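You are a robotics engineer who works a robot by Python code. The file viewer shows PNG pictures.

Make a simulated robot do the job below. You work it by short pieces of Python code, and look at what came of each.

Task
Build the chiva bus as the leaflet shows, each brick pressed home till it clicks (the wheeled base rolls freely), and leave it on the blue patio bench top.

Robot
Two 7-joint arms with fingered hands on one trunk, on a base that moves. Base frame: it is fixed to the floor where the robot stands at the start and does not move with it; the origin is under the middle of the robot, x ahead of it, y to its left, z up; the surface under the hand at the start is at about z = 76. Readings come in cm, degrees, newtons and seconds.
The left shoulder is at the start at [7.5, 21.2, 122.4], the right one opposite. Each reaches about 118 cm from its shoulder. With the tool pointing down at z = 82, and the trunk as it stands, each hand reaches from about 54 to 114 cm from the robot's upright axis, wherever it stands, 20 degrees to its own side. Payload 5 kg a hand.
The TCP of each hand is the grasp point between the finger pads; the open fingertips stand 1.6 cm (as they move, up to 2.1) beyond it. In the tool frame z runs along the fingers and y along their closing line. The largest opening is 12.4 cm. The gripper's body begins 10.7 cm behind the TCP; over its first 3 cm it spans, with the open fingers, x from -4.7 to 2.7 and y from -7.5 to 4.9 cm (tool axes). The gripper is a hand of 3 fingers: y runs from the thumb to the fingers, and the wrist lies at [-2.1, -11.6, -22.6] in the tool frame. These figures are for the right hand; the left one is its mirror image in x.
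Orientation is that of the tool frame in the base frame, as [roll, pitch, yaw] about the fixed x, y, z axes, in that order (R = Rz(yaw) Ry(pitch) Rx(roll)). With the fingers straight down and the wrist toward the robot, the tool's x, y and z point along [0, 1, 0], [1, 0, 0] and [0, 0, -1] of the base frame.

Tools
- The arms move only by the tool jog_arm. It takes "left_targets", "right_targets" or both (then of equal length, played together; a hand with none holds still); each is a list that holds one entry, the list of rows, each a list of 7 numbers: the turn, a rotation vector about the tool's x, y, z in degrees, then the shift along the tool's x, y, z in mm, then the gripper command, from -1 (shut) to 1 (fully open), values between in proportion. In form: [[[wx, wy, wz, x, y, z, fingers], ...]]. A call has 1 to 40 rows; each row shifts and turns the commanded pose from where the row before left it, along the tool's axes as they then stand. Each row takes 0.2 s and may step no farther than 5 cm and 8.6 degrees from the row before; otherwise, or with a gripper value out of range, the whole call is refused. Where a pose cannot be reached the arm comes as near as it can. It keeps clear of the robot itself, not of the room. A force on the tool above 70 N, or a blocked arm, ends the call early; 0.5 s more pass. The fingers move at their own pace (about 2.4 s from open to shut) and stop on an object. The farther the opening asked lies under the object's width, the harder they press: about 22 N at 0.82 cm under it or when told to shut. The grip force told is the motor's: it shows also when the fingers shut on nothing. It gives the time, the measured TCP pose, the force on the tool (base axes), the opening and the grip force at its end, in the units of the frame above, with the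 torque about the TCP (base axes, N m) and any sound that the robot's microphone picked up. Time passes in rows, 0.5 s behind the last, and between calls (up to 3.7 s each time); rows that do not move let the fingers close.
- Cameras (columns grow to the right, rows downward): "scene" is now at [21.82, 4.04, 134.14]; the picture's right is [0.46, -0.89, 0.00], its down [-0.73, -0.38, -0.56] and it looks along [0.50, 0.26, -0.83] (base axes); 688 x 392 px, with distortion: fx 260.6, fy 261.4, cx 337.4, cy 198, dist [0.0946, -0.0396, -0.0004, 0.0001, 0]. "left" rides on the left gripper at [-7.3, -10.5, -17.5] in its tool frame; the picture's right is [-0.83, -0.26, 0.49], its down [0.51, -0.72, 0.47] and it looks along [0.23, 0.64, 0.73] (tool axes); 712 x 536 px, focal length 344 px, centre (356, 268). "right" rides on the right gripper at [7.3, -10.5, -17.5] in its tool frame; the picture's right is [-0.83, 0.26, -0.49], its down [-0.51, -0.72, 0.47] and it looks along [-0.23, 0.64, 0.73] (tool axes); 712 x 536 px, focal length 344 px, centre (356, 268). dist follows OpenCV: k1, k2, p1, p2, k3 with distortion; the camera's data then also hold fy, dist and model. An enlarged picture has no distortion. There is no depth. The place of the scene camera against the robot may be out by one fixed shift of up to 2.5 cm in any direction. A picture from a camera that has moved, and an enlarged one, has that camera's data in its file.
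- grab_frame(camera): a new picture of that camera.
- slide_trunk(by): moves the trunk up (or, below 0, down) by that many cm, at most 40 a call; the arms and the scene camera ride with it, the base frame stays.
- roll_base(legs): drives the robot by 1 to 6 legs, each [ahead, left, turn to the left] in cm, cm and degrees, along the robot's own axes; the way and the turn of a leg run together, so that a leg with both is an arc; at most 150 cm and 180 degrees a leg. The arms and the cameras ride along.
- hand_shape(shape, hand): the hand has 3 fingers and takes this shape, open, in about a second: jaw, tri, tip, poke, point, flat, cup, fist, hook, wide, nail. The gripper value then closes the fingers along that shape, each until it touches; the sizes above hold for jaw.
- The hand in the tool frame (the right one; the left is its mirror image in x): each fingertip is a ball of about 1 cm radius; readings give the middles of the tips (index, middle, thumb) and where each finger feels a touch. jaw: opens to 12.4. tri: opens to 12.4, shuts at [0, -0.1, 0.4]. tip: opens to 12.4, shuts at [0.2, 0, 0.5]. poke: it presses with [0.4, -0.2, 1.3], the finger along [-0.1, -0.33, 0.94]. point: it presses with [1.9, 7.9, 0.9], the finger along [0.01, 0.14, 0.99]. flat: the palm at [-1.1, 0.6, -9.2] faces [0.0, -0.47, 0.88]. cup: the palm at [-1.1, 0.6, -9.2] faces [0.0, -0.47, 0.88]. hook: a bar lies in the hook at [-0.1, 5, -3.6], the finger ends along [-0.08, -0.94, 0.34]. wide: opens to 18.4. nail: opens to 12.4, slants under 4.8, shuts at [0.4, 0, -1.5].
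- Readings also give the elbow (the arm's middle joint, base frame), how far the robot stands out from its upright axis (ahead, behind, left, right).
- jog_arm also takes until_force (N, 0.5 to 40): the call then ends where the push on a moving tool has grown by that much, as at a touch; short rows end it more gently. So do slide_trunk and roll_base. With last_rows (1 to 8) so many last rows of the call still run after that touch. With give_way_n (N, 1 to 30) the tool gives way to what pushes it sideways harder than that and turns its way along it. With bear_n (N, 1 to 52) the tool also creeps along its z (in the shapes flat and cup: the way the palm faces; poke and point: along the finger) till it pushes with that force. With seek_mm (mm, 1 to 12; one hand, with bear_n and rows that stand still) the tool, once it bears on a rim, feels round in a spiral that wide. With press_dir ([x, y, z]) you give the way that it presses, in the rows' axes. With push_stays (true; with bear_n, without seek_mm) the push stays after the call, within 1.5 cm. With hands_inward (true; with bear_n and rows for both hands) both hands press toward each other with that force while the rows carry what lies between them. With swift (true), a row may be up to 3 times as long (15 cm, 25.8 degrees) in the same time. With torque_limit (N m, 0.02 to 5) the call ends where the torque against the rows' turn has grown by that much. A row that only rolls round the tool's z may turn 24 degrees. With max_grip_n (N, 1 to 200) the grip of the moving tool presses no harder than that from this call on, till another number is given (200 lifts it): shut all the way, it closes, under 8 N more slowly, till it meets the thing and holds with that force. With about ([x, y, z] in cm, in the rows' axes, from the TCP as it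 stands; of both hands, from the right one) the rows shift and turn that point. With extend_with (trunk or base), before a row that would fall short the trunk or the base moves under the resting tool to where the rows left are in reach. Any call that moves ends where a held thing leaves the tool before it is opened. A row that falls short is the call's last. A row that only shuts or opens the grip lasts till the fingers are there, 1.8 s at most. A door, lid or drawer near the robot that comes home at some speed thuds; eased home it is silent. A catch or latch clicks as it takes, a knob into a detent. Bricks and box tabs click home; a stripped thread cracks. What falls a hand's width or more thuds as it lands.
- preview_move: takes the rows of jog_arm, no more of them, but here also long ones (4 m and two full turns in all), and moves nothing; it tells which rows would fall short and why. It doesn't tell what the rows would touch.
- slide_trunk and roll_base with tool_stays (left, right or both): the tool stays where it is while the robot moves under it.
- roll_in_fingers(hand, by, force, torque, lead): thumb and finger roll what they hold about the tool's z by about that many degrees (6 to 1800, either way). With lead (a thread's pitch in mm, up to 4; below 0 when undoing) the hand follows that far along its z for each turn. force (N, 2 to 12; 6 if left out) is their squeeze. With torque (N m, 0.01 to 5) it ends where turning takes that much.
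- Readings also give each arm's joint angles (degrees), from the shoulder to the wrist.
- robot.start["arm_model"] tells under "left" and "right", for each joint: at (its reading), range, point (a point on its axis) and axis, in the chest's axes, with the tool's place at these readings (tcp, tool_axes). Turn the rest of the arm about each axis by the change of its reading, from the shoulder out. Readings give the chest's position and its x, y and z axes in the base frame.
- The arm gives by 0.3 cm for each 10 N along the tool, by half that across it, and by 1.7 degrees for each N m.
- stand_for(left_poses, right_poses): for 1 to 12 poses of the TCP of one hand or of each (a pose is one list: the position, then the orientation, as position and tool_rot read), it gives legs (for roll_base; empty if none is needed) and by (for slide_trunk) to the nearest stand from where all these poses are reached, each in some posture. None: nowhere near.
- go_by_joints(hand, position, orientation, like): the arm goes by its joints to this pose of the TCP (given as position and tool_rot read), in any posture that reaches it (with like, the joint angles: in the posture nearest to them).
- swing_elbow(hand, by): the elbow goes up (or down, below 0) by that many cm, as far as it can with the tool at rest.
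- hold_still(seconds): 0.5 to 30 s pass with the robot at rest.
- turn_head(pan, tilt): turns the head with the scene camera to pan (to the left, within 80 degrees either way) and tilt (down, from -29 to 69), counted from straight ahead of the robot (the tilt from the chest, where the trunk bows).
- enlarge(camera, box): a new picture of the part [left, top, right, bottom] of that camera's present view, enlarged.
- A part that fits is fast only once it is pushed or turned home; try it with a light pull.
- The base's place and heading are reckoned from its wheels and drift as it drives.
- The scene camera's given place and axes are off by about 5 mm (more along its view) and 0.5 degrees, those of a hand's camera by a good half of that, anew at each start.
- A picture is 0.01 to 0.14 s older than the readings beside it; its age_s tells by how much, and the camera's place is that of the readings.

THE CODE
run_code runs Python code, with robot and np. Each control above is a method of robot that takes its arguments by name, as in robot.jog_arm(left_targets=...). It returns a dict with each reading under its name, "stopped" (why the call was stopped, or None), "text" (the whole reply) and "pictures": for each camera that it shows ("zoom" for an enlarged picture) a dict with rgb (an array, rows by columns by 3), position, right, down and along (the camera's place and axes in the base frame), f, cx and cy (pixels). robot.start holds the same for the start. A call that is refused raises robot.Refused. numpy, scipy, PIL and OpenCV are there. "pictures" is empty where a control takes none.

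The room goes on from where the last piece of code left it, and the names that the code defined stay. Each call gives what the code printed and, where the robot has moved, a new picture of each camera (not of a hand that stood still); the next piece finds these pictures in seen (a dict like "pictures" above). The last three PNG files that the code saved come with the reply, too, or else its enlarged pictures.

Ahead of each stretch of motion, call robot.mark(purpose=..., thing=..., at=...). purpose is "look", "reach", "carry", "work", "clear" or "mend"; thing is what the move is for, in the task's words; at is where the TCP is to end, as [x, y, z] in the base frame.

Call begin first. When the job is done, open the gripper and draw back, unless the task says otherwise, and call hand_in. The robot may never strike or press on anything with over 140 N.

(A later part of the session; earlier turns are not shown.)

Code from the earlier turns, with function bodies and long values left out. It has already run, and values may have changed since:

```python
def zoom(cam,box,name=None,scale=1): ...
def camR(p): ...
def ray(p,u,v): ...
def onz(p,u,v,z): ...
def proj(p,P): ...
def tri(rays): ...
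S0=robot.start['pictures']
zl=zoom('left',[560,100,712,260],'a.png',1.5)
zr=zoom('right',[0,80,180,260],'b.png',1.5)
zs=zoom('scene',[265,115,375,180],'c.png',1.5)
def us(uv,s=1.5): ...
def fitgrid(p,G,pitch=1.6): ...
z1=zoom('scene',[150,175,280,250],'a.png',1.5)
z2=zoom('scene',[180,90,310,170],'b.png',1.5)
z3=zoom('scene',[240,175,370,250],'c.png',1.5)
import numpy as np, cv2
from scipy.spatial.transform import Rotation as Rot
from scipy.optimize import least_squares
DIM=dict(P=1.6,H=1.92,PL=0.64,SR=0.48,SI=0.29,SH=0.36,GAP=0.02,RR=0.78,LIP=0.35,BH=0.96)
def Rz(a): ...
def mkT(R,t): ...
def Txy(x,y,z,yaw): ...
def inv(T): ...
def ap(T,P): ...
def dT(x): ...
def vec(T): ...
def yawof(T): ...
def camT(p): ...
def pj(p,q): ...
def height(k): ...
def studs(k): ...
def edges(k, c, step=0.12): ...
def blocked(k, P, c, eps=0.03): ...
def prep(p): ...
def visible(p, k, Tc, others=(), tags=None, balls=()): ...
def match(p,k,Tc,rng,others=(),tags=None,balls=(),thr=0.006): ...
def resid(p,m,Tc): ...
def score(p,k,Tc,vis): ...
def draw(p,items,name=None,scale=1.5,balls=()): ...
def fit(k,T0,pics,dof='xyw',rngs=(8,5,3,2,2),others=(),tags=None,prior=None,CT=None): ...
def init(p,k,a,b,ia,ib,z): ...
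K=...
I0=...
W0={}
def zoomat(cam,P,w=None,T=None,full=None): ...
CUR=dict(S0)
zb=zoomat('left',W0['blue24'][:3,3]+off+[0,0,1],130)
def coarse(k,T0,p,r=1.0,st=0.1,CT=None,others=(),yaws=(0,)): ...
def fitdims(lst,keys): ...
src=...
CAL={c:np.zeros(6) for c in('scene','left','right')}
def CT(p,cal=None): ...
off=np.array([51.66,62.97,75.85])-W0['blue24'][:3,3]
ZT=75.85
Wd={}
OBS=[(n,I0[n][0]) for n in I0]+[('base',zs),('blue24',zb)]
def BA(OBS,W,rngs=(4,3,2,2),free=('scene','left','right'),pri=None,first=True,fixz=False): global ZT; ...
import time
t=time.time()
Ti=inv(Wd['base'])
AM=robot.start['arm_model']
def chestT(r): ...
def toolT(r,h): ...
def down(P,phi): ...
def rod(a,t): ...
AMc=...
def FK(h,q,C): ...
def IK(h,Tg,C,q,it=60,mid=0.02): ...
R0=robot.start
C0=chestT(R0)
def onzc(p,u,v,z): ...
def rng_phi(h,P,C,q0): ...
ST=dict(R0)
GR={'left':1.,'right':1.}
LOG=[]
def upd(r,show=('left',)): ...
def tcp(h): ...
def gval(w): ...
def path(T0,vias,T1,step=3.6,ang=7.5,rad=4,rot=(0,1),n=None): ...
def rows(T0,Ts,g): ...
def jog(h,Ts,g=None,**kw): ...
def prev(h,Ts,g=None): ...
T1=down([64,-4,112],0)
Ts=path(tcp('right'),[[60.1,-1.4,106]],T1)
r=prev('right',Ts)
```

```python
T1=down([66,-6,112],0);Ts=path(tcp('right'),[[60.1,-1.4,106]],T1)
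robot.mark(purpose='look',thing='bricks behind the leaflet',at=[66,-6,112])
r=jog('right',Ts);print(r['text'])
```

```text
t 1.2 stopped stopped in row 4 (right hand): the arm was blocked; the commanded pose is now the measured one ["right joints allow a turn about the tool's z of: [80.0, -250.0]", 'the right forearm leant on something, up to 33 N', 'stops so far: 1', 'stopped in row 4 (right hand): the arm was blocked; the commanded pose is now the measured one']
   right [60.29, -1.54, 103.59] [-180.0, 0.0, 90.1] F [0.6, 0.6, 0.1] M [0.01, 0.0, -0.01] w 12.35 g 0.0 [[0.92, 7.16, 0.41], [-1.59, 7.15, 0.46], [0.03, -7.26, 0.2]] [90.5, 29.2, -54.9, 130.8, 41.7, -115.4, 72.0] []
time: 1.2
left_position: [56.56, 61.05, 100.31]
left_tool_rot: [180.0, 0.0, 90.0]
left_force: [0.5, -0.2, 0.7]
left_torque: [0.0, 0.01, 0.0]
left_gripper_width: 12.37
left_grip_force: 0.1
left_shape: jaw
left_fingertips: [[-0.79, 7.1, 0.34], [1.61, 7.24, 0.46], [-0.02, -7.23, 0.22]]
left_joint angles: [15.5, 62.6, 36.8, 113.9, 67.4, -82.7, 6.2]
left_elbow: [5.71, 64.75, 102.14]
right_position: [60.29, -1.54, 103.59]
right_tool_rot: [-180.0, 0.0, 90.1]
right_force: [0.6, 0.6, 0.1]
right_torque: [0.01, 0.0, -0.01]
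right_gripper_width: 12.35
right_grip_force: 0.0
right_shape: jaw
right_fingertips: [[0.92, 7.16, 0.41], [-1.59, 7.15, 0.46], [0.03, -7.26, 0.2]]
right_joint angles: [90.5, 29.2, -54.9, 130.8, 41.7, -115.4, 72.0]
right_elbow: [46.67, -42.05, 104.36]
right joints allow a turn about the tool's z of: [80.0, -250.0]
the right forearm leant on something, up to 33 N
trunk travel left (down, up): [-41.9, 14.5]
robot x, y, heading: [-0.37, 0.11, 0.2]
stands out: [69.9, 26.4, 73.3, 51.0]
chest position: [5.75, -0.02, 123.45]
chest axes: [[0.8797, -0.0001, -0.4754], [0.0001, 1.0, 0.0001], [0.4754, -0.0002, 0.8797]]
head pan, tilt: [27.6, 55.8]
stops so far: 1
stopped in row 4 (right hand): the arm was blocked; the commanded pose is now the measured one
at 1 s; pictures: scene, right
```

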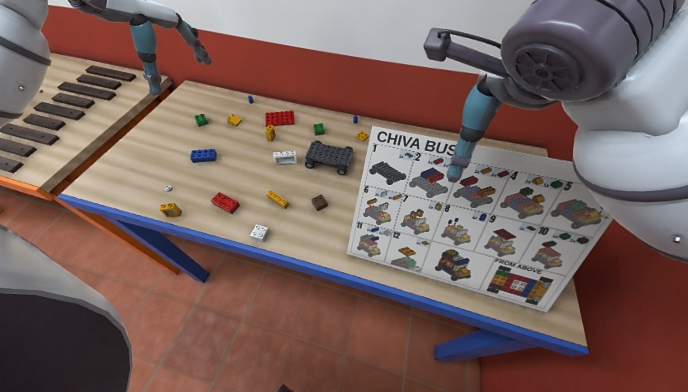

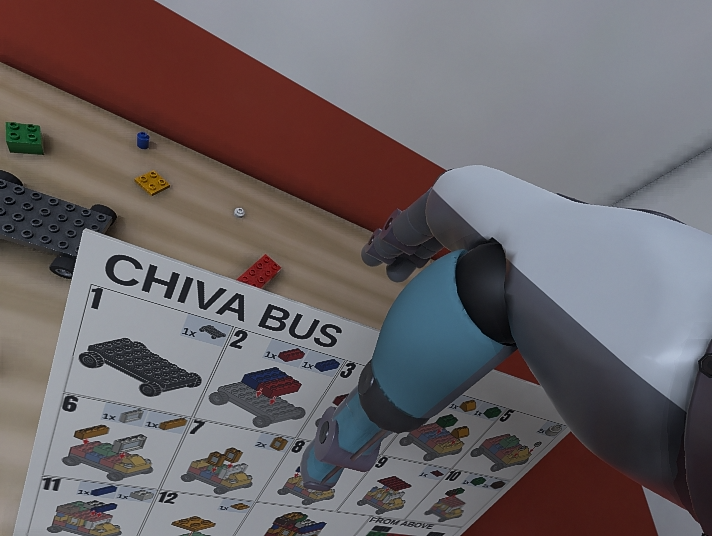

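```python
za=zoom('scene',[510,165,620,235],'a.png',1.5)
zrb=zoom('right',[200,190,320,300],'b.png',1.5);zrb['cam']='right'
print([onzc(CUR['scene'],*uv,0) for uv in[(540,391),(520,365)]])
print('base bit',[onzc(CUR['scene'],285,387,z) for z in(10,25,40)],'leg',onzc(CUR['scene'],205,280,0),'marimba',onzc(CUR['scene'],55,195,76),onzc(CUR['scene'],0,178,76))
def P6(P,phi): return [*map(float,P),180.,0.,float((90+phi+180)%360-180)]
poses=[P6((54,50,80),-55),P6((54,50,90),-55),P6((50,47,81),-145),P6((41.7,46.3,77.5),-91),P6((38.7,33,77.5),-80),P6((33.5,56,79),-144),P6((38.6,63,76.5),-100),P6((77,54,77),-144),P6((88,30,77.5),-55),P6((79,5,77.5),-70),P6((86,13,76.5),-70),P6((68.5,30,79),13)]
print(robot.stand_for(left_poses=poses)['text'])
for dx,dy in[(-3,30),(-6,30),(-8,28),(-5,24)]:
    pp=[[p[0]-dx,p[1]-dy]+p[2:] for p in poses];print(dx,dy,robot.stand_for(left_poses=pp)['text'])
```

```text
[array([ 58.03, -70.73,   0.  ]), array([ 63.66, -62.74,   0.  ])]
base bit [array([11.29, 19.37, 10.  ]), array([12.49, 17.33, 25.  ]), array([13.69, 15.29, 40.  ])] leg [27.87 81.14  0.  ] marimba [23.63 86.93 76.  ] [ 20.01 106.    76.  ]
legs: [[15.0, 0.0, 0.0]]
by: 0.0
-3 30 legs: [[22.5, -7.5, 0.0]]
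by: 10.0
-6 30 legs: [[22.5, -7.5, 0.0]]
by: 10.0
-8 28 legs: [[30.0, -7.5, 0.0]]
by: 10.0
-5 24 legs: [[22.5, 0.0, 0.0]]
by: 10.0
at 1 s; pictures: scene, a.png, b.png
```

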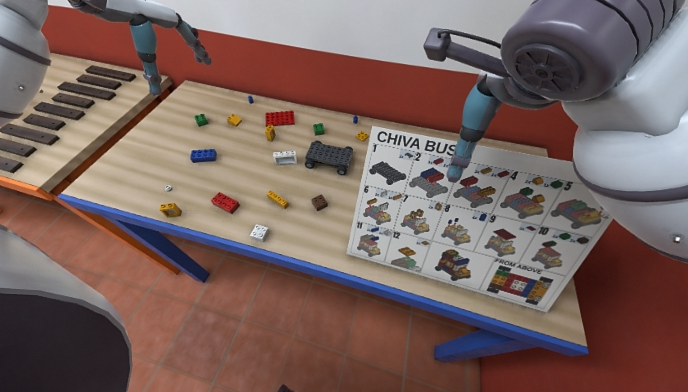

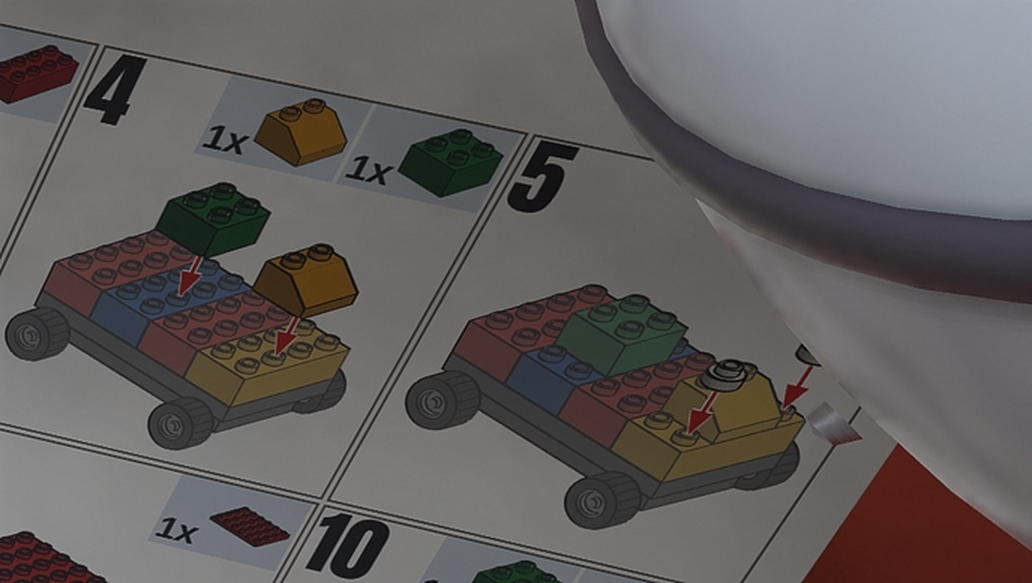

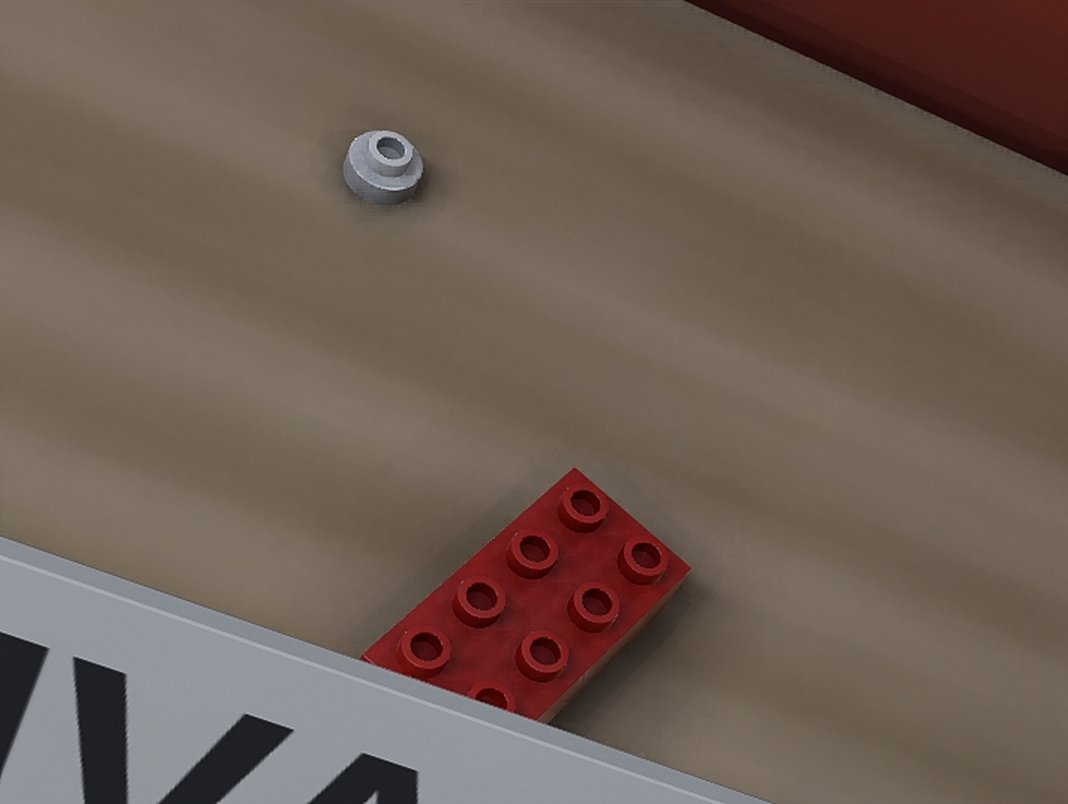

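```python
def initc(p,k,a,b,ia,ib,z):
    h=z+height(k)+DIM['SH'];A=onzc(p,*us(a),h);B=onzc(p,*us(b),h);S=np.array(studs(k))
    d=S[ib]-S[ia];yaw=0 if ia==ib else np.degrees(np.arctan2(*(B-A)[1::-1])-np.arctan2(d[1],d[0]))
    c=(A+B)/2-Rz(yaw)@np.r_[(S[ia]+S[ib])/2,0];return Txy(c[0],c[1],z,yaw)
Wd['red24b']=fit(K['red24b'],initc(zrb,K['red24b'],(424,648),(584,506),1,7,ZT),[zrb],CT=CT,rngs=(4,3,2))[0]
Wd['wr2']=initc(zrb,K['wr2'],(390,148),(390,148),0,0,ZT)
print(vec(Wd['red24b']),vec(Wd['wr2']))
PP=dict(busW=P6((54,50,80),-55),busWhi=P6((54,50,93),-55),busL=P6((52,48,81),-145),busL2=P6((52,48,81),35),reda=P6((41.7,46.3,77.5),-91),white=P6((38.7,33,77.5),-80),ywin1=P6((33.5,56,79),-144),ywin1b=P6((33.5,56,79),36),wr1=P6((38.6,63,76.5),-100),roof=P6((77,54,77),-144),roofb=P6((77,54,77),36),cyl2=P6((88,30,77.5),-55),redb=P6((77.5,6,77.5),-95),wr2=P6((86,13,76.5),-70),base=P6((68.5,30,79),13),slope=P6((68.7,65.8,77),6),ypl=P6((82.5,25,76.5),-105))
for dx,dy,th in[(0,30,0),(5,30,0),(8,35,0),(5,35,-15),(10,25,10)]:
    Ti=inv(Txy(dx,dy,0,th));bad={}
    for n,p in PP.items():
        q=P6(ap(Ti,p[:3]),p[5]-90-th);r=robot.stand_for(left_poses=[q])
        if r.get('legs') or r.get('by'):bad[n]=(r.get('legs'),r.get('by'))
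    print(dx,dy,th,bad)
```

```text
[ 77.07   5.81  75.58   0.     0.   -13.68] [85.98 13.36 75.58  0.    0.    0.  ]
0 30 0 {'ywin1b': ([], 10.0), 'roof': ([[7.5, 0.0, 0.0]], -10.0), 'cyl2': ([[7.5, 0.0, 0.0]], 0.0), 'redb': ([[15.0, 0.0, 0.0]], 0.0), 'wr2': ([[7.5, 0.0, 0.0]], -10.0), 'base': ([], 10.0), 'ypl': ([[7.5, 0.0, 0.0]], -10.0)}
5 30 0 {'busL2': ([], 10.0), 'white': ([], 10.0), 'ywin1b': ([[-7.5, 0.0, 0.0]], 10.0), 'roof': ([[7.5, 0.0, 0.0]], 0.0), 'cyl2': ([], -10.0), 'redb': ([[7.5, 0.0, 0.0]], 0.0), 'wr2': ([], -20.0), 'base': ([], 10.0), 'ypl': ([[7.5, 0.0, 0.0]], 0.0)}
8 35 0 {'busWhi': ([], 10.0), 'busL2': ([], 10.0), 'white': ([], 10.0), 'ywin1b': ([[0.0, 7.5, 0.0]], 10.0), 'roof': ([], -10.0), 'redb': ([[7.5, 0.0, 0.0]], 0.0), 'wr2': ([[7.5, 0.0, 0.0]], 0.0), 'ypl': ([[7.5, 0.0, 0.0]], 0.0)}
5 35 -15 {'busWhi': ([], 10.0), 'busL2': ([], 10.0), 'reda': ([], 10.0), 'white': ([], 10.0), 'ywin1': ([], 10.0), 'ywin1b': ([[-7.5, 0.0, 0.0]], 10.0), 'redb': ([], -10.0), 'wr2': ([], -10.0), 'ypl': ([], -10.0)}
10 25 10 {'busL2': ([], 10.0), 'white': ([], 10.0), 'ywin1b': ([[0.0, -7.5, 0.0]], 10.0), 'roof': ([[7.5, 0.0, 0.0]], 0.0), 'redb': ([], -10.0), 'wr2': ([[7.5, 0.0, 0.0]], 0.0), 'ypl': ([], -10.0)}
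at 1 s; pictures: scene
```

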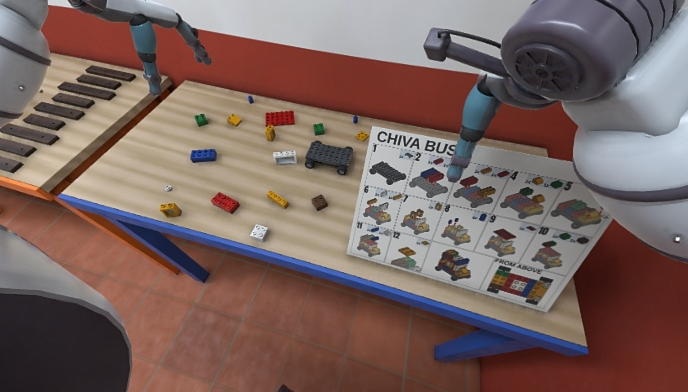

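```python
def reach(h,seq):
    r=robot.preview_move(**{h+'_targets':[rows(tcp(h),seq,1)]});return r['text'].split('\n'+h+' fingertips')[0].replace('\n',' | ')
PP['redb']=P6((77,5.8,77.5),-103)
for dx,dy,th in[(2,28,0),(6,24,0)]:
    Ti=inv(Txy(dx-(-.37),dy,0,th));print(dx,dy,th)
    for n,p in PP.items():
        ph=(p[5]-90+200)%360-200
        seq=[Ti@down([54,50,90],-55),Ti@down(np.array(p[:3])+[0,0,8],ph),Ti@down(p[:3],ph)]
        print('  ',n,reach('left',seq)[:260])
```

```text
2 28 0
   busW every row is in reach
   busWhi every row is in reach
   busL every row is in reach
   busL2 left hand would fall short: row 2, 3 (row 2: joint 4 at its end (1 is at the shoulder); short by 2.0 cm and 56.0 degrees; another posture of the arm reaches the last pose; with extend_with the robot looks for a place from which the rows are in reach)
   reda every row is in reach
   white left hand would fall short: row 2, 3 (row 2: joint 4 at its end (1 is at the shoulder); short by 9.3 cm and 10.0 degrees; another posture of the arm reaches the last pose; with extend_with the robot looks for a place from which the rows are in reach)
   ywin1 every row is in reach
   ywin1b left hand would fall short: row 2, 3 (row 2: joint 4 at its end (1 is at the shoulder); short by 17.4 cm and 73.0 degrees; the last pose is in reach with the trunk moved by 10.0 cm; with extend_with the robot looks for a place from which the rows are in reach)
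   wr1 every row is in reach
   roof every row is in reach
   roofb every row is in reach
   cyl2 every row is in reach
   redb left hand would fall short: row 2, 3 (row 2: the arm would meet the other arm; short by 19.8 cm and 18.0 degrees; the last pose is in reach with the trunk moved by 5.0 cm; with extend_with the robot looks for a place from which the rows are in reach)
   wr2 left hand would fall short: row 2 (row 2: the arm would meet the other arm; short by 3.1 cm and 1.0 degrees; another posture of the arm reaches the last pose; with extend_with the robot looks for a place from which the rows are in reach)
   base left hand would fall short: row 2, 3 (row 2: the arm would meet the other arm; short by 2.4 cm and 6.0 degrees; the last pose is in reach with the trunk moved by 5.0 cm; with extend_with the robot looks for a place from which the rows are in reach)
   slope every row is in reach
   ypl every row is in reach
6 24 0
   busW every row is in reach
   busWhi every row is in reach
   busL every row is in reach
   busL2 left hand would fall short: row 2, 3 (row 2: joint 4 at its end (1 is at the shoulder); short by 2.4 cm and 70.0 degrees; the last pose is in reach with the trunk moved by 5.0 cm; with extend_with the robot looks for a place from which the rows are in reach)
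   reda every row is in reach
   white left hand would fall short: row 2, 3 (row 2: joint 4 at its end (1 is at the shoulder); short by 15.8 cm and 17.0 degrees; the last pose is in reach with the trunk moved by 5.0 cm; with extend_with the robot looks for a place from which the rows are in reach)
   ywin1 every row is in reach
   ywin1b left hand would fall short: row 2, 3 (row 2: joint 4 at its end (1 is at the shoulder); short by 18.8 cm and 79.0 degrees; no clear posture reaches the last pose from here; it does with the base -20.0 cm ahead and 0.0 to the left; with extend_with the robot lo
   wr1 every row is in reach
   roof every row is in reach
   roofb every row is in reach
   cyl2 every row is in reach
   redb left hand would fall short: row 2, 3 (row 2: the arm would meet the other arm; short by 15.4 cm and 15.0 degrees; another posture of the arm reaches the last pose; with extend_with the robot looks for a place from which the rows are in reach)
   wr2 every row is in reach
   base every row is in reach
   slope every row is in reach
   ypl every row is in reach
at 1 s; pictures: scene
```

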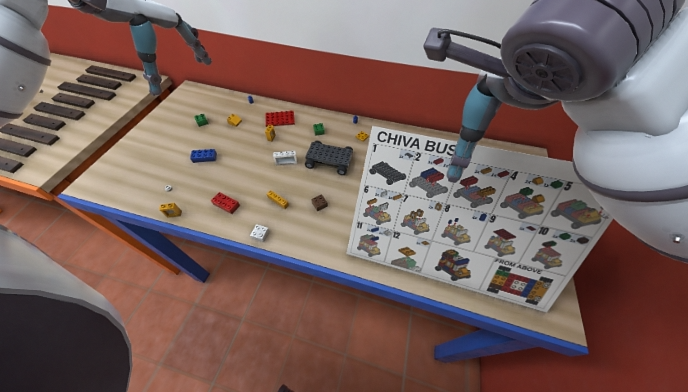

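```python
robot.mark(purpose='reach',thing='wheeled base',at=[56.6,61.1,100.3])
r=upd(robot.roll_base(legs=[[1,29,0]],tool_stays='left'),('left','right'));print(r['robot x, y, heading'],r['chest position'],r['stands out'],r['left_elbow'],r['right_elbow'])
```

```text
t 7.6 stopped None ['stops so far: 1']
   left [55.99, 61.38, 100.34] [-179.9, -0.1, 90.3] F [0.0, -0.1, -0.2] M [-0.05, 0.0, -0.02] w 12.37 g 0.0 [[-0.79, 7.1, 0.34], [1.61, 7.24, 0.46], [-0.02, -7.23, 0.22]] [48.1, 67.5, -9.7, 139.5, 55.0, -89.5, 48.1] []
   right [60.93, 27.77, 103.58] [180.0, 0.0, 90.2] F [0.3, 0.6, -0.5] M [-0.01, 0.01, 0.0] w 12.35 g 0.1 [[0.92, 7.16, 0.41], [-1.59, 7.15, 0.46], [0.03, -7.26, 0.2]] [90.6, 29.1, -54.9, 130.8, 41.8, -115.4, 72.0] []
[0.36, 28.86, 0.2] [6.42, 29.03, 123.36] [69.9, 26.4, 74.7, 50.9] [17.36, 94.11, 105.56] [47.64, -12.68, 104.09]
at 8 s; pictures: scene, right, left
```

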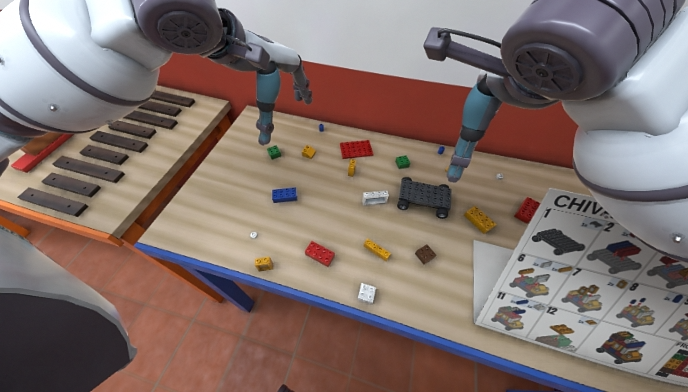

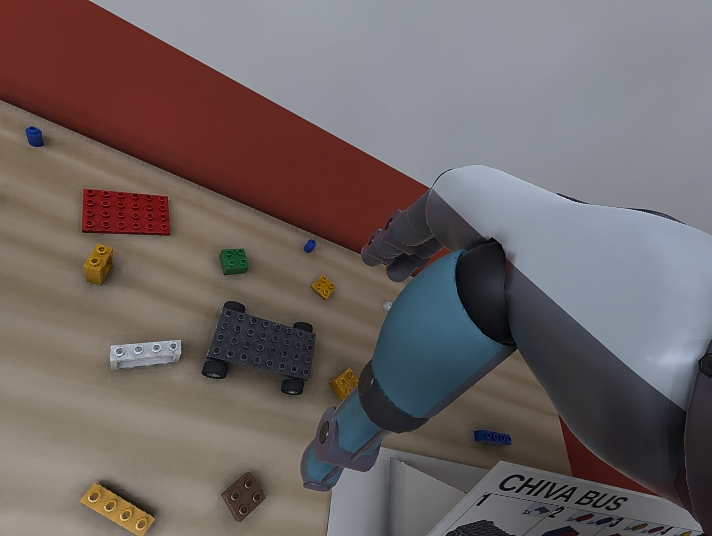

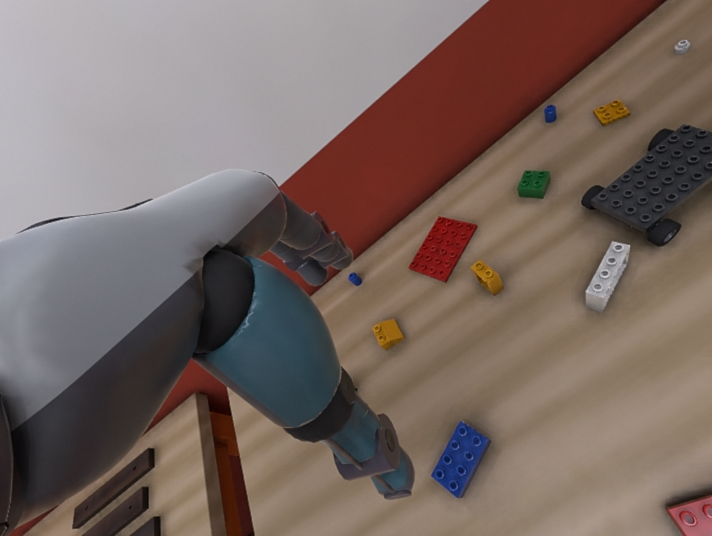

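```python
for n,p in OBS: p['ep']=0
zrb['ep']=0
G0=np.zeros(3)
def CT(p,cal=None,g=None):
    T=camT(p)@dT((cal or CAL)[p['cam']])
    if p.get('ep',1)==0:
        g=G0 if g is None else g;T=Txy(60+g[0],40+g[1],0,g[2])@Txy(-60,-40,0,0)@T
    return T
def zoomat(cam,P,w=None):
    full=CUR[cam];H,Wd_=full['rgb'].shape[:2]
    Pn=ap(camT(full)@inv(CT(full)),P)
    uv=proj(full,Pn)[0]; w=w or Wd_/6; h=w*H/Wd_
    l=np.clip(uv[0]-w/2,0,Wd_-w); t=np.clip(uv[1]-h/2,0,H-h)
    z=zoom(cam,[int(l),int(t),int(l+w),int(t+h)]); z['cam']=cam; return z
zy=zoom('scene',[440,175,555,240],'a.png',1.5);zy['cam']='scene'
zbl=zoom('right',[430,392,550,482],'b.png',1.5);zbl['cam']='right'
zlf=zoom('scene',[440,170,688,392],'c.png',1.5);zlf['cam']='scene'
```

```text
at 8 s; pictures: a.png, b.png, c.png
```

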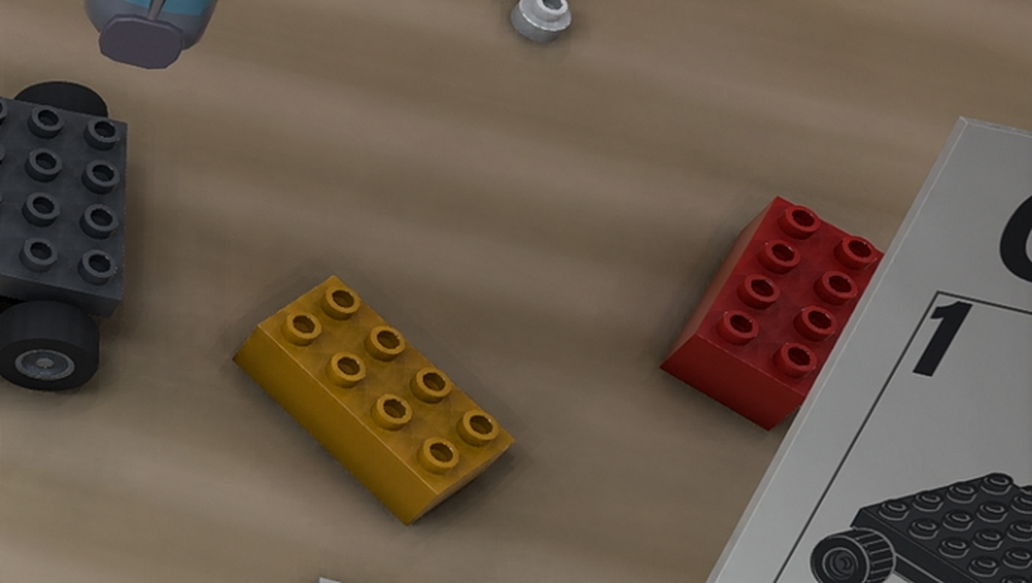

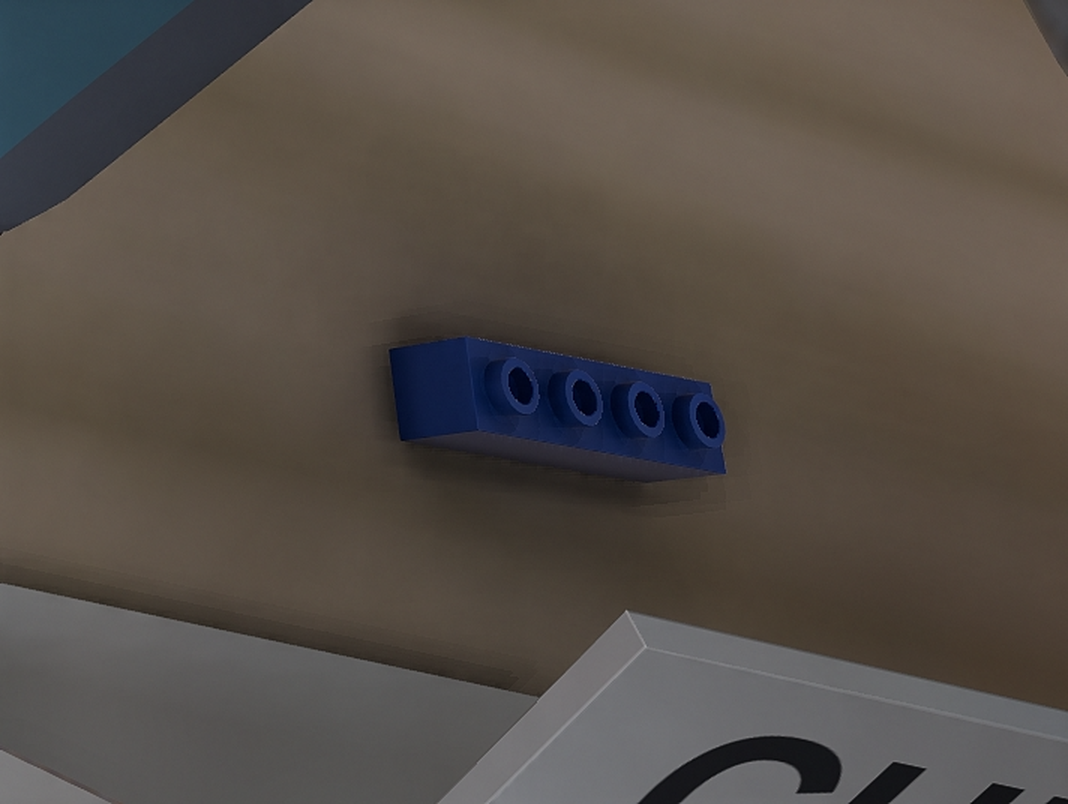

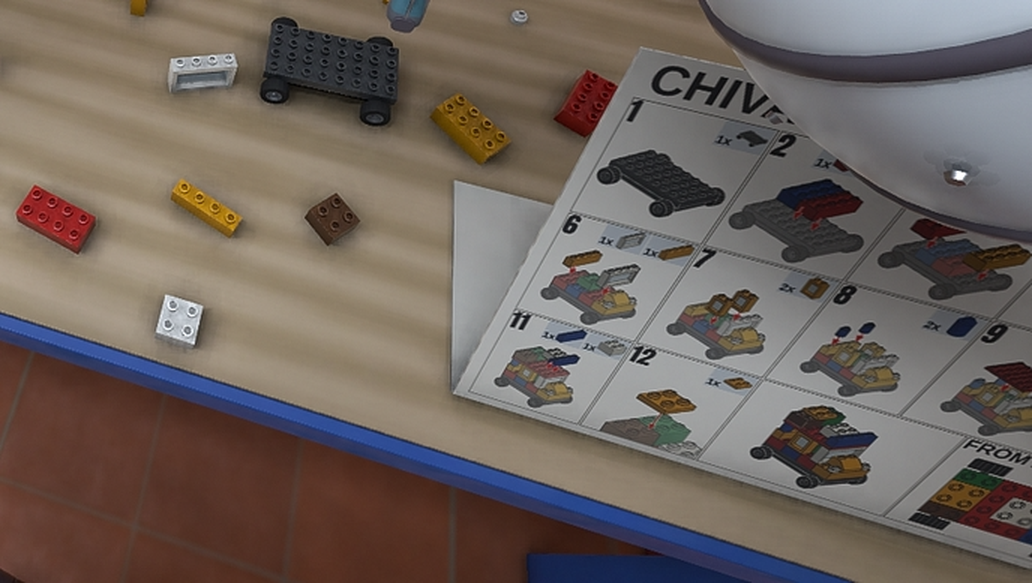

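```python
for n in Wd: Wd[n][:2,3]+=[-.5,.3]
G0[:]=[-.5,.3,0]
Wd['yel24']=initc(zy,K['yel24'],(302,326),(438,454),0,6,ZT)
Wd['blue14']=initc(zbl,K['blue14'],(519,386),(707,419),0,3,ZT)
OBS+=[('red24b',zrb),('wr2',zrb),('yel24',zy),('blue14',zbl),('red24b',zy)]
for cam,names in(('scene',['roof','wwin','green1','green2','base','slope','ywin1','ywin2','blue24','red24a','white','yel14','brown','wr1','wr2']),('right',['green2','yplate','base','roof','wwin','brown','yel14','ywin2']),('left',['blue24','roof','base','wwin'])):
    for n in names: OBS.append((n,zoomat(cam,Wd[n][:3,3]+[0,0,1.5],w=140 if n=='base' and cam!='scene' else None)))
DIM['RR']=.73
def BA(OBS,W,rngs=(4,3,2),free=('scene','left','right'),pri=None):
    global ZT
    names=sorted({n for n,p in OBS})
    pri=pri or dict(scene=[2,2,2,.5,.5,.5],left=[.3]*6,right=[.3]*6)
    def unpack(x):
        cal=dict(CAL);i=0
        for c in free: cal[c]=x[i:i+6];i+=6
        g=x[i:i+3];i+=3;z=x[i];i+=1;w={}
        for n in names: w[n]=Txy(x[i],x[i+1],z+(x[-1] if n=='base' else 0),x[i+2]);i+=3
        return cal,g,z,w
    x=np.concatenate([CAL[c] for c in free]+[G0,[ZT]]+[[W[n][0,3],W[n][1,3],yawof(W[n])] for n in names]+[[W['base'][2,3]-ZT]]);x0=x.copy()
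    M=[]
    for n,p in OBS:
        key='_m'+n
        if key not in p:
            T=W[n];tg=(0,3,4) if n=='base' else None
            T=coarse(K[n],T,p,.7,.1,CT=CT);T=fit(K[n],T,[p],'xy' if K[n][0] in 'rq' else 'xyzw',rngs=(5,3,2),tags=tg,CT=CT)[0]
            m=match(p,K[n],inv(CT(p))@T,2,tags=tg);m['w']=m['w']*min(1,np.sqrt(150/max(1,len(m['w']))))*(.4 if K[n][0] in 'rqs' else 1);p[key]=m
        M.append(p[key])
    def f(x):
        cal,g,z,w=unpack(x)
        return np.concatenate([resid(p,m,inv(CT(p,cal,g))@w[n]) for (n,p),m in zip(OBS,M)]+[cal[c]/np.array(pri[c])*1.5 for c in free]+[(x-x0)*.01])
    x=least_squares(f,x,loss='soft_l1',f_scale=1.5,max_nfev=25).x
    cal,g,z,w=unpack(x);CAL.update(cal);ZT=z;W.update(w);G0[:]=g
    print('ZT',round(z,2),G0,{c:CAL[c] for c in free})
    print([(n,p['cam'][0]+str(p.get('ep',1)),round(float(np.median(abs(resid(p,m,inv(CT(p))@w[n])))),2)) for (n,p),m in zip(OBS,M) if len(m['w'])])
t=time.time();BA(OBS,Wd);print(time.time()-t)
for n,T in Wd.items():print(n,T[:3,3],round(yawof(T),1))
def rayc(p,u,v):
    o,d=ray(p,u,v);C=CT(p)@inv(camT(p));return ap(C,o),C[:3,:3]@d
print('leaf top',tri([rayc(zy,*us((961,118))),rayc(zbl,*us((627,611))),rayc(zr,*us((378,376)))]),'foot',onzc(zlf,*us((455,180)),ZT+.3),onzc(zlf,*us((452,392)),ZT+.3))
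print('back edge',[onzc(CUR['right'],*uv,ZT) for uv in[(0,100),(350,247)]],[onzc(CUR['scene'],*uv,ZT) for uv in[(247,105),(570,168)]])
```

```text
<string>:115: RuntimeWarning: Mean of empty slice.
numpy/_core/_methods.py:144: RuntimeWarning: invalid value encountered in divide
  ret = ret.dtype.type(ret / rcount)
Traceback (most recent call last):
  File "code19", line 36, in <module>
    t=time.time();BA(OBS,Wd);print(time.time()-t)
                  ~~^^^^^^^^
  File "code19", line 26, in BA
    T=coarse(K[n],T,p,.7,.1,CT=CT);T=fit(K[n],T,[p],'xy' if K[n][0] in 'rq' else 'xyzw',rngs=(5,3,2),tags=tg,CT=CT)[0]
                                     ~~~^^^^^^^^^^^^^^^^^^^^^^^^^^^^^^^^^^^^^^^^^^^^^^^^^^^^^^^^^^^^^^^^^^^^^^^^^^^
  File "code8", line 133, in fit
    M=[match(p,k,C@TT(y),rng,[(k2,C@T2) for k2,T2 in others],tags) for p,C in zip(pics,Ci)]
                   ~~^^^
  File "code8", line 130, in TT
    x6=np.zeros(6);x6[idx]=y;return T0@dT(x6)
                                    ~~^~~~~~~
ValueError: matmul: Input operand 0 does not have enough dimensions (has 0, gufunc core with signature (n?,k),(k,m?)->(n?,m?) requires 1)
at 8 s; pictures: 193_zoom.png, 194_zoom.png, 195_zoom.png
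```

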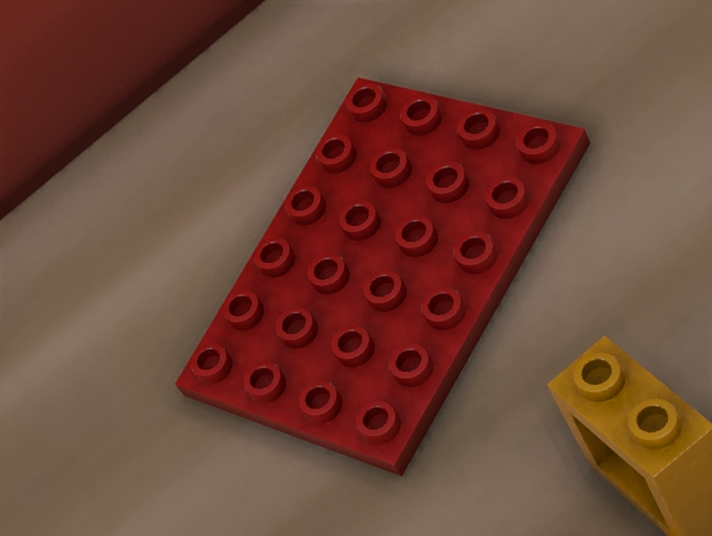

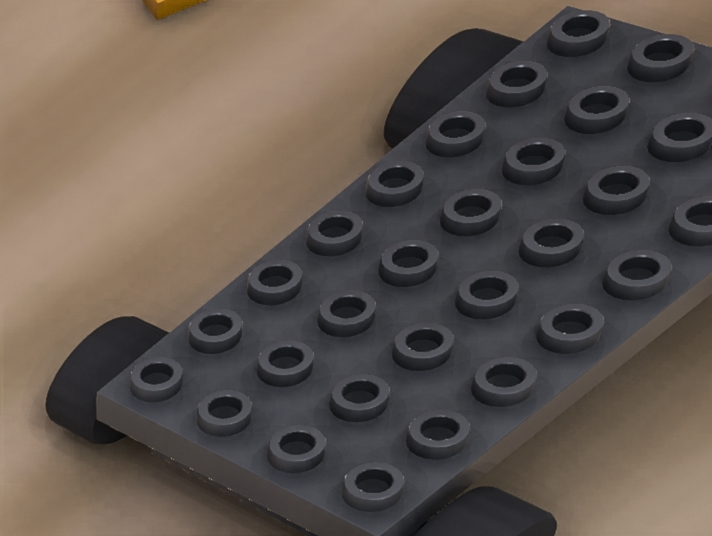

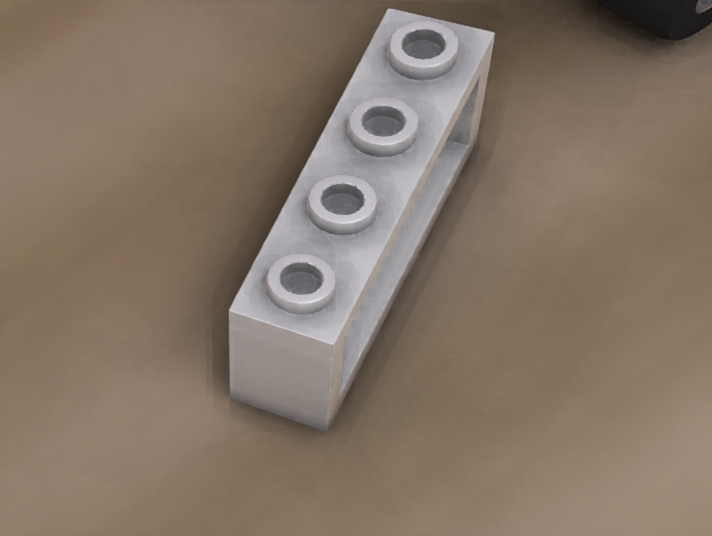

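```python
bad=[(i,n,p['cam'],p.get('ep',1)) for i,(n,p) in enumerate(OBS) if len(visible(p,K[n],inv(CT(p))@Wd[n])[0])<20];print(bad)
for i,n,c,e in bad: print(vec(Wd[n]),OBS[i][1]['position'])
```

```text
[(36, 'roof', 'scene', 1), (37, 'wwin', 'scene', 1), (38, 'green1', 'scene', 1), (39, 'green2', 'scene', 1), (40, 'base', 'scene', 1), (41, 'slope', 'scene', 1), (42, 'ywin1', 'scene', 1), (43, 'ywin2', 'scene', 1), (44, 'blue24', 'scene', 1), (45, 'red24a', 'scene', 1), (46, 'white', 'scene', 1), (47, 'yel14', 'scene', 1), (48, 'brown', 'scene', 1), (49, 'wr1', 'scene', 1), (50, 'wr2', 'scene', 1), (51, 'green2', 'right', 1), (52, 'yplate', 'right', 1), (53, 'base', 'right', 1), (54, 'roof', 'right', 1), (55, 'wwin', 'right', 1), (56, 'brown', 'right', 1), (57, 'yel14', 'right', 1), (58, 'ywin2', 'right', 1)]
[ 76.62  53.96  75.58   0.     0.   -54.21] [ 22.46  33.2  133.98]
[ 61.2   41.13  75.58   0.     0.   -56.22] [ 22.46  33.2  133.98]
[ 62.97  75.24  75.58   0.     0.   -33.3 ] [ 22.46  33.2  133.98]
[ 77.62  39.21  75.58   0.     0.   -48.8 ] [ 22.46  33.2  133.98]
[ 67.98  30.01  77.83   0.     0.   -77.21] [ 22.46  33.2  133.98]
[ 68.16  66.06  75.58   0.     0.   -83.93] [ 22.46  33.2  133.98]
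[ 33.    56.19  75.58   0.     0.   -53.6 ] [ 22.46  33.2  133.98]
[67.82 51.2  75.58  0.    0.   13.65] [ 22.46  33.2  133.98]
[ 51.29  63.4   75.58   0.     0.   -55.09] [ 22.46  33.2  133.98]
[ 41.19  46.57  75.58  -0.    -0.   -91.33] [ 22.46  33.2  133.98]
[ 38.15  33.18  75.58   0.     0.   -79.5 ] [ 22.46  33.2  133.98]
[ 48.42  35.15  75.58  -0.    -0.   -98.59] [ 22.46  33.2  133.98]
[ 52.76  24.72  75.58   0.     0.   -31.32] [ 22.46  33.2  133.98]
[38.06 63.55 75.58  0.    0.    0.68] [ 22.46  33.2  133.98]
[85.48 13.66 75.58  0.    0.    0.  ] [ 22.46  33.2  133.98]
[ 77.62  39.21  75.58   0.     0.   -48.8 ] [ 50.48  35.33 120.83]
[ 82.02  25.5   75.58   0.     0.   -14.56] [ 50.48  35.33 120.83]
[ 67.98  30.01  77.83   0.     0.   -77.21] [ 50.48  35.33 120.83]
[ 76.62  53.96  75.58   0.     0.   -54.21] [ 50.48  35.33 120.83]
[ 61.2   41.13  75.58   0.     0.   -56.22] [ 50.48  35.33 120.83]
[ 52.76  24.72  75.58   0.     0.   -31.32] [ 50.48  35.33 120.83]
[ 48.42  35.15  75.58  -0.    -0.   -98.59] [ 50.48  35.33 120.83]
[67.82 51.2  75.58  0.    0.   13.65] [ 50.48  35.33 120.83]
at 8 s; pictures: none, as the robot has not moved
```

```python
FT={}
def full(cam):
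    if FT.get(cam)!=len(LOG):
        p=robot.grab_frame(camera=cam)['pictures'][cam];p['cam']=cam;CUR[cam]=p;FT[cam]=len(LOG)
    return CUR[cam]
def zoomat(cam,P,w=None):
    fl=full(cam);H,Wd_=fl['rgb'].shape[:2]
    uv=proj(fl,ap(camT(fl)@inv(CT(fl)),P))[0]; w=w or Wd_/6+1; h=w*H/Wd_
    l=np.clip(uv[0]-w/2,0,Wd_-w); t=np.clip(uv[1]-h/2,0,H-h)
    z=zoom(cam,[int(l),int(t),int(l+w),int(t+h)]); z['cam']=cam; z['tool']=tcp(cam) if cam!='scene' else None; return z
for i,n,c,e in bad: OBS[i]=(n,zoomat(c,Wd[n][:3,3]+[0,0,1.5],w=140 if n=='base' and c!='scene' else None))
t=time.time();BA(OBS,Wd);print(time.time()-t)
for n,T in Wd.items():print(n,T[:3,3],round(yawof(T),1))
def rayc(p,u,v):
    o,d=ray(p,u,v);C=CT(p)@inv(camT(p));return ap(C,o),C[:3,:3]@d
print('leaf top',tri([rayc(zy,*us((961,118))),rayc(zbl,*us((627,611))),rayc(zr,*us((378,376)))]),'foot',onzc(zlf,*us((455,180)),ZT+.3),onzc(zlf,*us((452,392)),ZT+.3))
print('back edge',[onzc(full('right'),*uv,ZT) for uv in[(0,100),(350,247)]],[onzc(full('scene'),*uv,ZT) for uv in[(247,105),(570,168)]])
draw(zy,[(K[n],inv(CT(zy))@T) for n,T in Wd.items()],'a.png',1.5)
```

```text
ZT 75.72 [-0.32  0.22 -0.01] {'scene': array([ 1.22,  0.69, -1.41,  0.36,  0.04, -0.31]), 'left': array([ 0.24,  0.07,  0.02, -0.11, -0.29, -0.29]), 'right': array([ 0.04,  0.18, -0.46,  0.02, -0.16,  0.08])}
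[('red24a', 's0', 0.14), ('white', 's0', 0.15), ('ywin1', 's0', 0.24), ('wr1', 's0', 0.15), ('yel14', 's0', 0.15), ('brown', 's0', 0.35), ('blue24', 's0', 0.18), ('green1', 's0', 0.23), ('slope', 's0', 0.16), ('cyl1', 's0', 0.22), ('roof', 's0', 0.14), ('ywin2', 's0', 0.18), ('wwin', 's0', 0.2), ('green2', 's0', 0.3), ('yplate', 's0', 0.56), ('cyl2', 's0', 0.35), ('base', 's0', 0.08), ('blue24', 'l0', 0.16), ('roof', 'l0', 0.14), ('wwin', 'l0', 0.24), ('green2', 'l0', 0.31), ('base', 'l0', 0.16), ('yplate', 'l0', 0.28), ('slope', 'l0', 0.21), ('ywin2', 'l0', 0.2), ('cyl1', 'l0', 0.27), ('cyl2', 'l0', 0.34), ('green2', 'r0', 0.43), ('yplate', 'r0', 0.44), ('cyl2', 'r0', 0.41), ('base', 'r0', 0.27), ('red24b', 'r0', 0.24), ('wr2', 'r0', 0.33), ('yel24', 's1', 0.16), ('blue14', 'r1', 0.2), ('red24b', 's1', 0.28), ('roof', 's1', 0.14), ('wwin', 's1', 0.25), ('green1', 's1', 0.17), ('green2', 's1', 0.26), ('base', 's1', 0.09), ('slope', 's1', 0.2), ('ywin1', 's1', 0.2), ('ywin2', 's1', 0.47), ('blue24', 's1', 0.19), ('red24a', 's1', 0.13), ('white', 's1', 0.18), ('yel14', 's1', 0.17), ('brown', 's1', 0.22), ('wr1', 's1', 0.29), ('wr2', 's1', 0.33), ('green2', 'r1', 0.3), ('yplate', 'r1', 0.32), ('base', 'r1', 0.12), ('roof', 'r1', 0.18), ('wwin', 'r1', 0.27), ('brown', 'r1', 0.34), ('yel14', 'r1', 0.61), ('ywin2', 'r1', 0.42), ('blue24', 'l1', 0.22), ('roof', 'l1', 0.15), ('base', 'l1', 0.14), ('wwin', 'l1', 0.23)]
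11.250498056411743
red24a [41.24 46.27 75.72] -91.2
white [38.25 32.92 75.72] -79.3
ywin1 [33.05 55.8  75.72] -53.2
wr1 [38.07 63.15 75.72] 0.9
yel14 [48.47 34.92 75.72] -98.4
brown [52.83 24.52 75.72] -31.0
blue24 [51.25 63.1  75.72] -54.8
green1 [62.89 74.94 75.72] -33.2
slope [68.08 65.84 75.72] -83.5
cyl1 [79.25 67.85 75.72] 4.9
roof [76.57 53.8  75.72] -53.9
ywin2 [67.79 51.01 75.72] 13.9
wwin [61.23 40.95 75.72] -55.9
green2 [77.66 39.09 75.72] -48.6
yplate [82.14 25.4  75.72] -14.4
cyl2 [87.55 30.48 75.72] 2.2
base [68.04 29.87 77.96] -77.0
red24b [76.69  5.92 75.72] -13.5
wr2 [85.62 13.49 75.72] 0.1
yel24 [68.2  15.61 75.72] -119.7
blue14 [ 72.52 -11.18  75.72] -75.8
leaf top (array([ 58.37,  14.74, 102.17]), [0.03383098160649815, 0.05632804855779483, 0.036369490665936345]) foot [62.44 15.45 76.02] [43.7  11.76 76.02]
back edge [array([82.17, 74.82, 75.72]), array([93.27, 23.77, 75.72])] [array([77.84, 97.27, 75.72]), array([98.18, -3.18, 75.72])]
at 8 s; pictures: a.png
```

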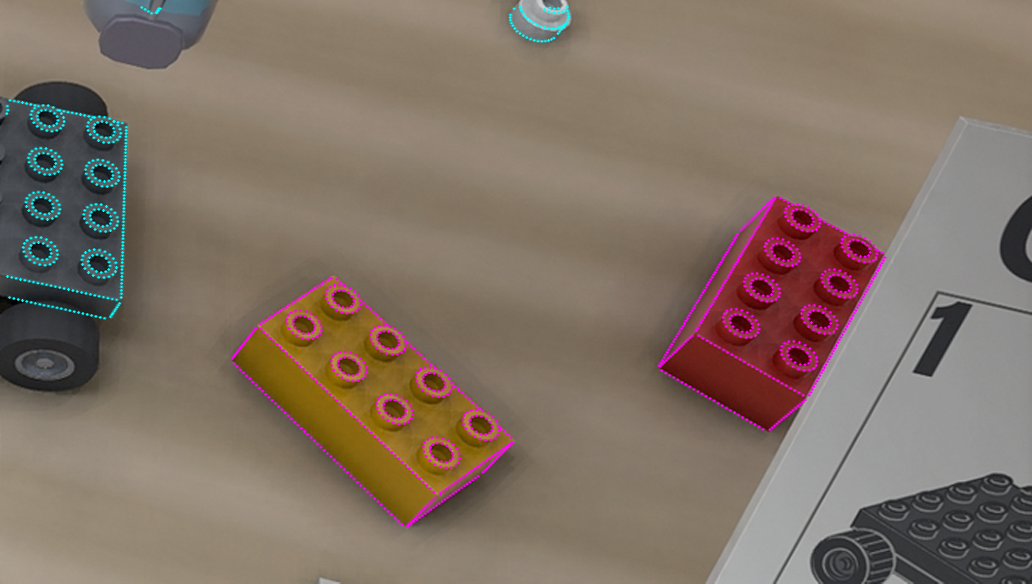

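```python
def both(TL,TR,gl,gr,do=True,**kw):
    n=max(len(TL),len(TR));TL=TL+[TL[-1]]*(n-len(TL));TR=TR+[TR[-1]]*(n-len(TR))
    a=dict(left_targets=[rows(tcp('left'),TL,gl)],right_targets=[rows(tcp('right'),TR,gr)])
    if not do: print(robot.preview_move(**a)['text']);return
    GR['left']=a['left_targets'][0][-1][-1];GR['right']=a['right_targets'][0][-1][-1]
    return upd(robot.jog_arm(**a,**kw),('left','right'))
TR=path(tcp('right'),[[60,23,109],[55,5,109]],down([52,-4,108],0))
Pb=Wd['base'][:3,3];phb=yawof(Wd['base'])+90
Pg=np.r_[Pb[:2],0]+Rz(phb)@[0,.3,0]+[0,0,ZT+2.75+1.0]
TL=path(tcp('left'),[[65,40,92]],down(Pg+[0,0,6],phb),step=3)
print(len(TL),len(TR),Pg);both(TL,TR,gval(9),1,do=False)
LEAF=[np.array(a) for a in([58.4,14.7,102.2],[66.7,-26.5,102.2],[52,-29.6,76],[43.7,11.7,76])]
def dleaf(P):
    o=LEAF[0];u=LEAF[1]-o;v=LEAF[3]-o;P=np.atleast_2d(P)-o
    a=np.clip(P@u/(u@u),0,1);b=np.clip(P@v/(v@v),0,1);return np.linalg.norm(P-a[:,None]*u-b[:,None]*v,axis=1)
def dwall(P):
    P=np.atleast_2d(P);return np.minimum(P@[-.2,.98,0]+59.5,(96.0-P@[.98,.2,0]))
def spheres(h,q,C):
    T,p,a=FK(h,q,C);sx=-1 if h=='left' else 1;S=[]
    for t in np.linspace(0,1,6):S.append(('up',p[1]+(p[3]-p[1])*t,8))
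    S.append(('elbow',p[3],9))
    for t in np.linspace(0,1,8):S.append(('fore',p[4]+(p[5]-p[4])*t,7.5-1.5*t))
    for P,r,n in[([-2.1*sx,-8.3,-18.2],5,'wrist'),([-1*sx,-3,-12],5,'palm'),([7.6*sx,-11.3,-18.5],2.7,'cam'),([3.5*sx,-9,-18],2,'stalk'),([0,0,-5],4,'hand')]:S.append((n,ap(T,P),r))
    return S
def sim(h,Ts,q=None,C=None):
    q=np.array(ST[h+'_joint angles'] if q is None else q,float);C=chestT(ST) if C is None else C;w=(99,);ww=(99,);em=0
    for i,T in enumerate(Ts):
        q,e=IK(h,T,C,q,20,mid=0.005);em=max(em,e);S=spheres(h,q,C);P=np.array([s[1] for s in S]);r=np.array([s[2] for s in S])
        d=dleaf(P)-r;k=d.argmin();w=min(w,(round(float(d[k]),1),S[k][0],i));d=dwall(P)-r;k=d.argmin();ww=min(ww,(round(float(d[k]),1),S[k][0],i))
    print(h,'leaf',w,'wall',ww,'err',round(em,2),'q',q.round(0),'elbow',FK(h,q,C)[1][3]);return q
sim('left',TL);sim('right',TR)
```

```text
15 12 [67.97 30.17 79.47]
every row is in reach
left fingertips at the last pose, as now bent (base frame): [[75.1, 30.8, 85.1], [74.6, 33.2, 85.0], [60.9, 28.5, 85.3]]
right fingertips at the last pose, as now bent (base frame): [[59.0, -3.1, 107.6], [59.1, -5.6, 107.5], [44.7, -4.0, 107.8]]
left leaf (3.1, 'cam', 14) wall (19.4, 'hand', 13) err 0.0 q [  78.   28.  -63.  117.   21. -104.   77.] elbow [42.38 69.69 95.08]
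right leaf (7.2, 'elbow', 0) wall (8.6, 'elbow', 9) err 0.27 q [ 94.  89. -51. 143.  71. -78.  56.] elbow [ 12.77 -39.9  122.95]
at 8 s; pictures: scene
```

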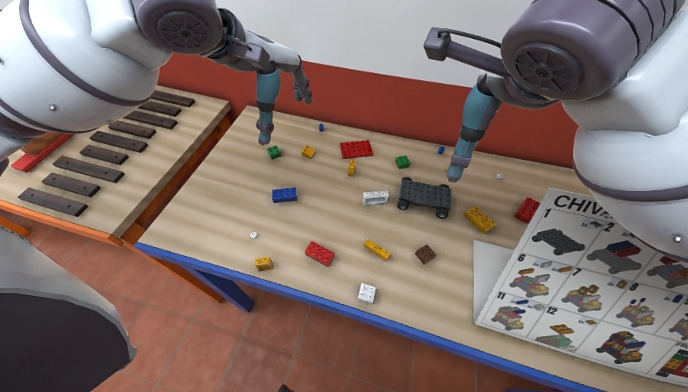

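```python
TR=path(tcp('right'),[[60.5,23,109],[58,5,109]],down([56,-4,109],0),n=15);sim('right',TR)
robot.mark(purpose='reach',thing='wheeled base',at=list(Pg))
r=both(TL,TR,gval(9),1);print(r['left_elbow'],r['right_elbow'],r['chest position'])
```

```text
right leaf (7.1, 'elbow', 0) wall (8.6, 'elbow', 13) err 0.0 q [ 99.  84. -55. 138.  71. -80.  54.] elbow [ 16.8  -39.34 121.7 ]
t 11.1 stopped None ["left joints allow a turn about the tool's z of: [260.0, -10.0]", "right joints allow a turn about the tool's z of: [110.0, -230.0]", 'stops so far: 1']
   left [67.94, 30.06, 85.38] [-180.0, 0.2, 102.6] F [-1.2, -0.5, -0.2] M [0.0, -0.02, 0.01] w 9.16 g 0.1 [[-0.8, 5.29, 0.56], [1.49, 5.46, 0.53], [-0.07, -5.62, 0.35]] [68.7, 22.2, -52.0, 117.0, 12.8, -107.1, 66.0] []
   right [55.84, -3.87, 108.99] [180.0, 0.0, 90.2] F [0.1, -0.1, -0.5] M [0.02, -0.01, 0.0] w 12.35 g 0.0 [[0.92, 7.16, 0.41], [-1.59, 7.15, 0.46], [0.03, -7.26, 0.2]] [97.8, 83.5, -53.3, 138.0, 70.7, -80.5, 54.2] []
[38.96, 65.72, 89.07] [16.82, -39.36, 121.25] [6.37, 28.98, 123.33]
at 11 s; pictures: scene, right, left
```

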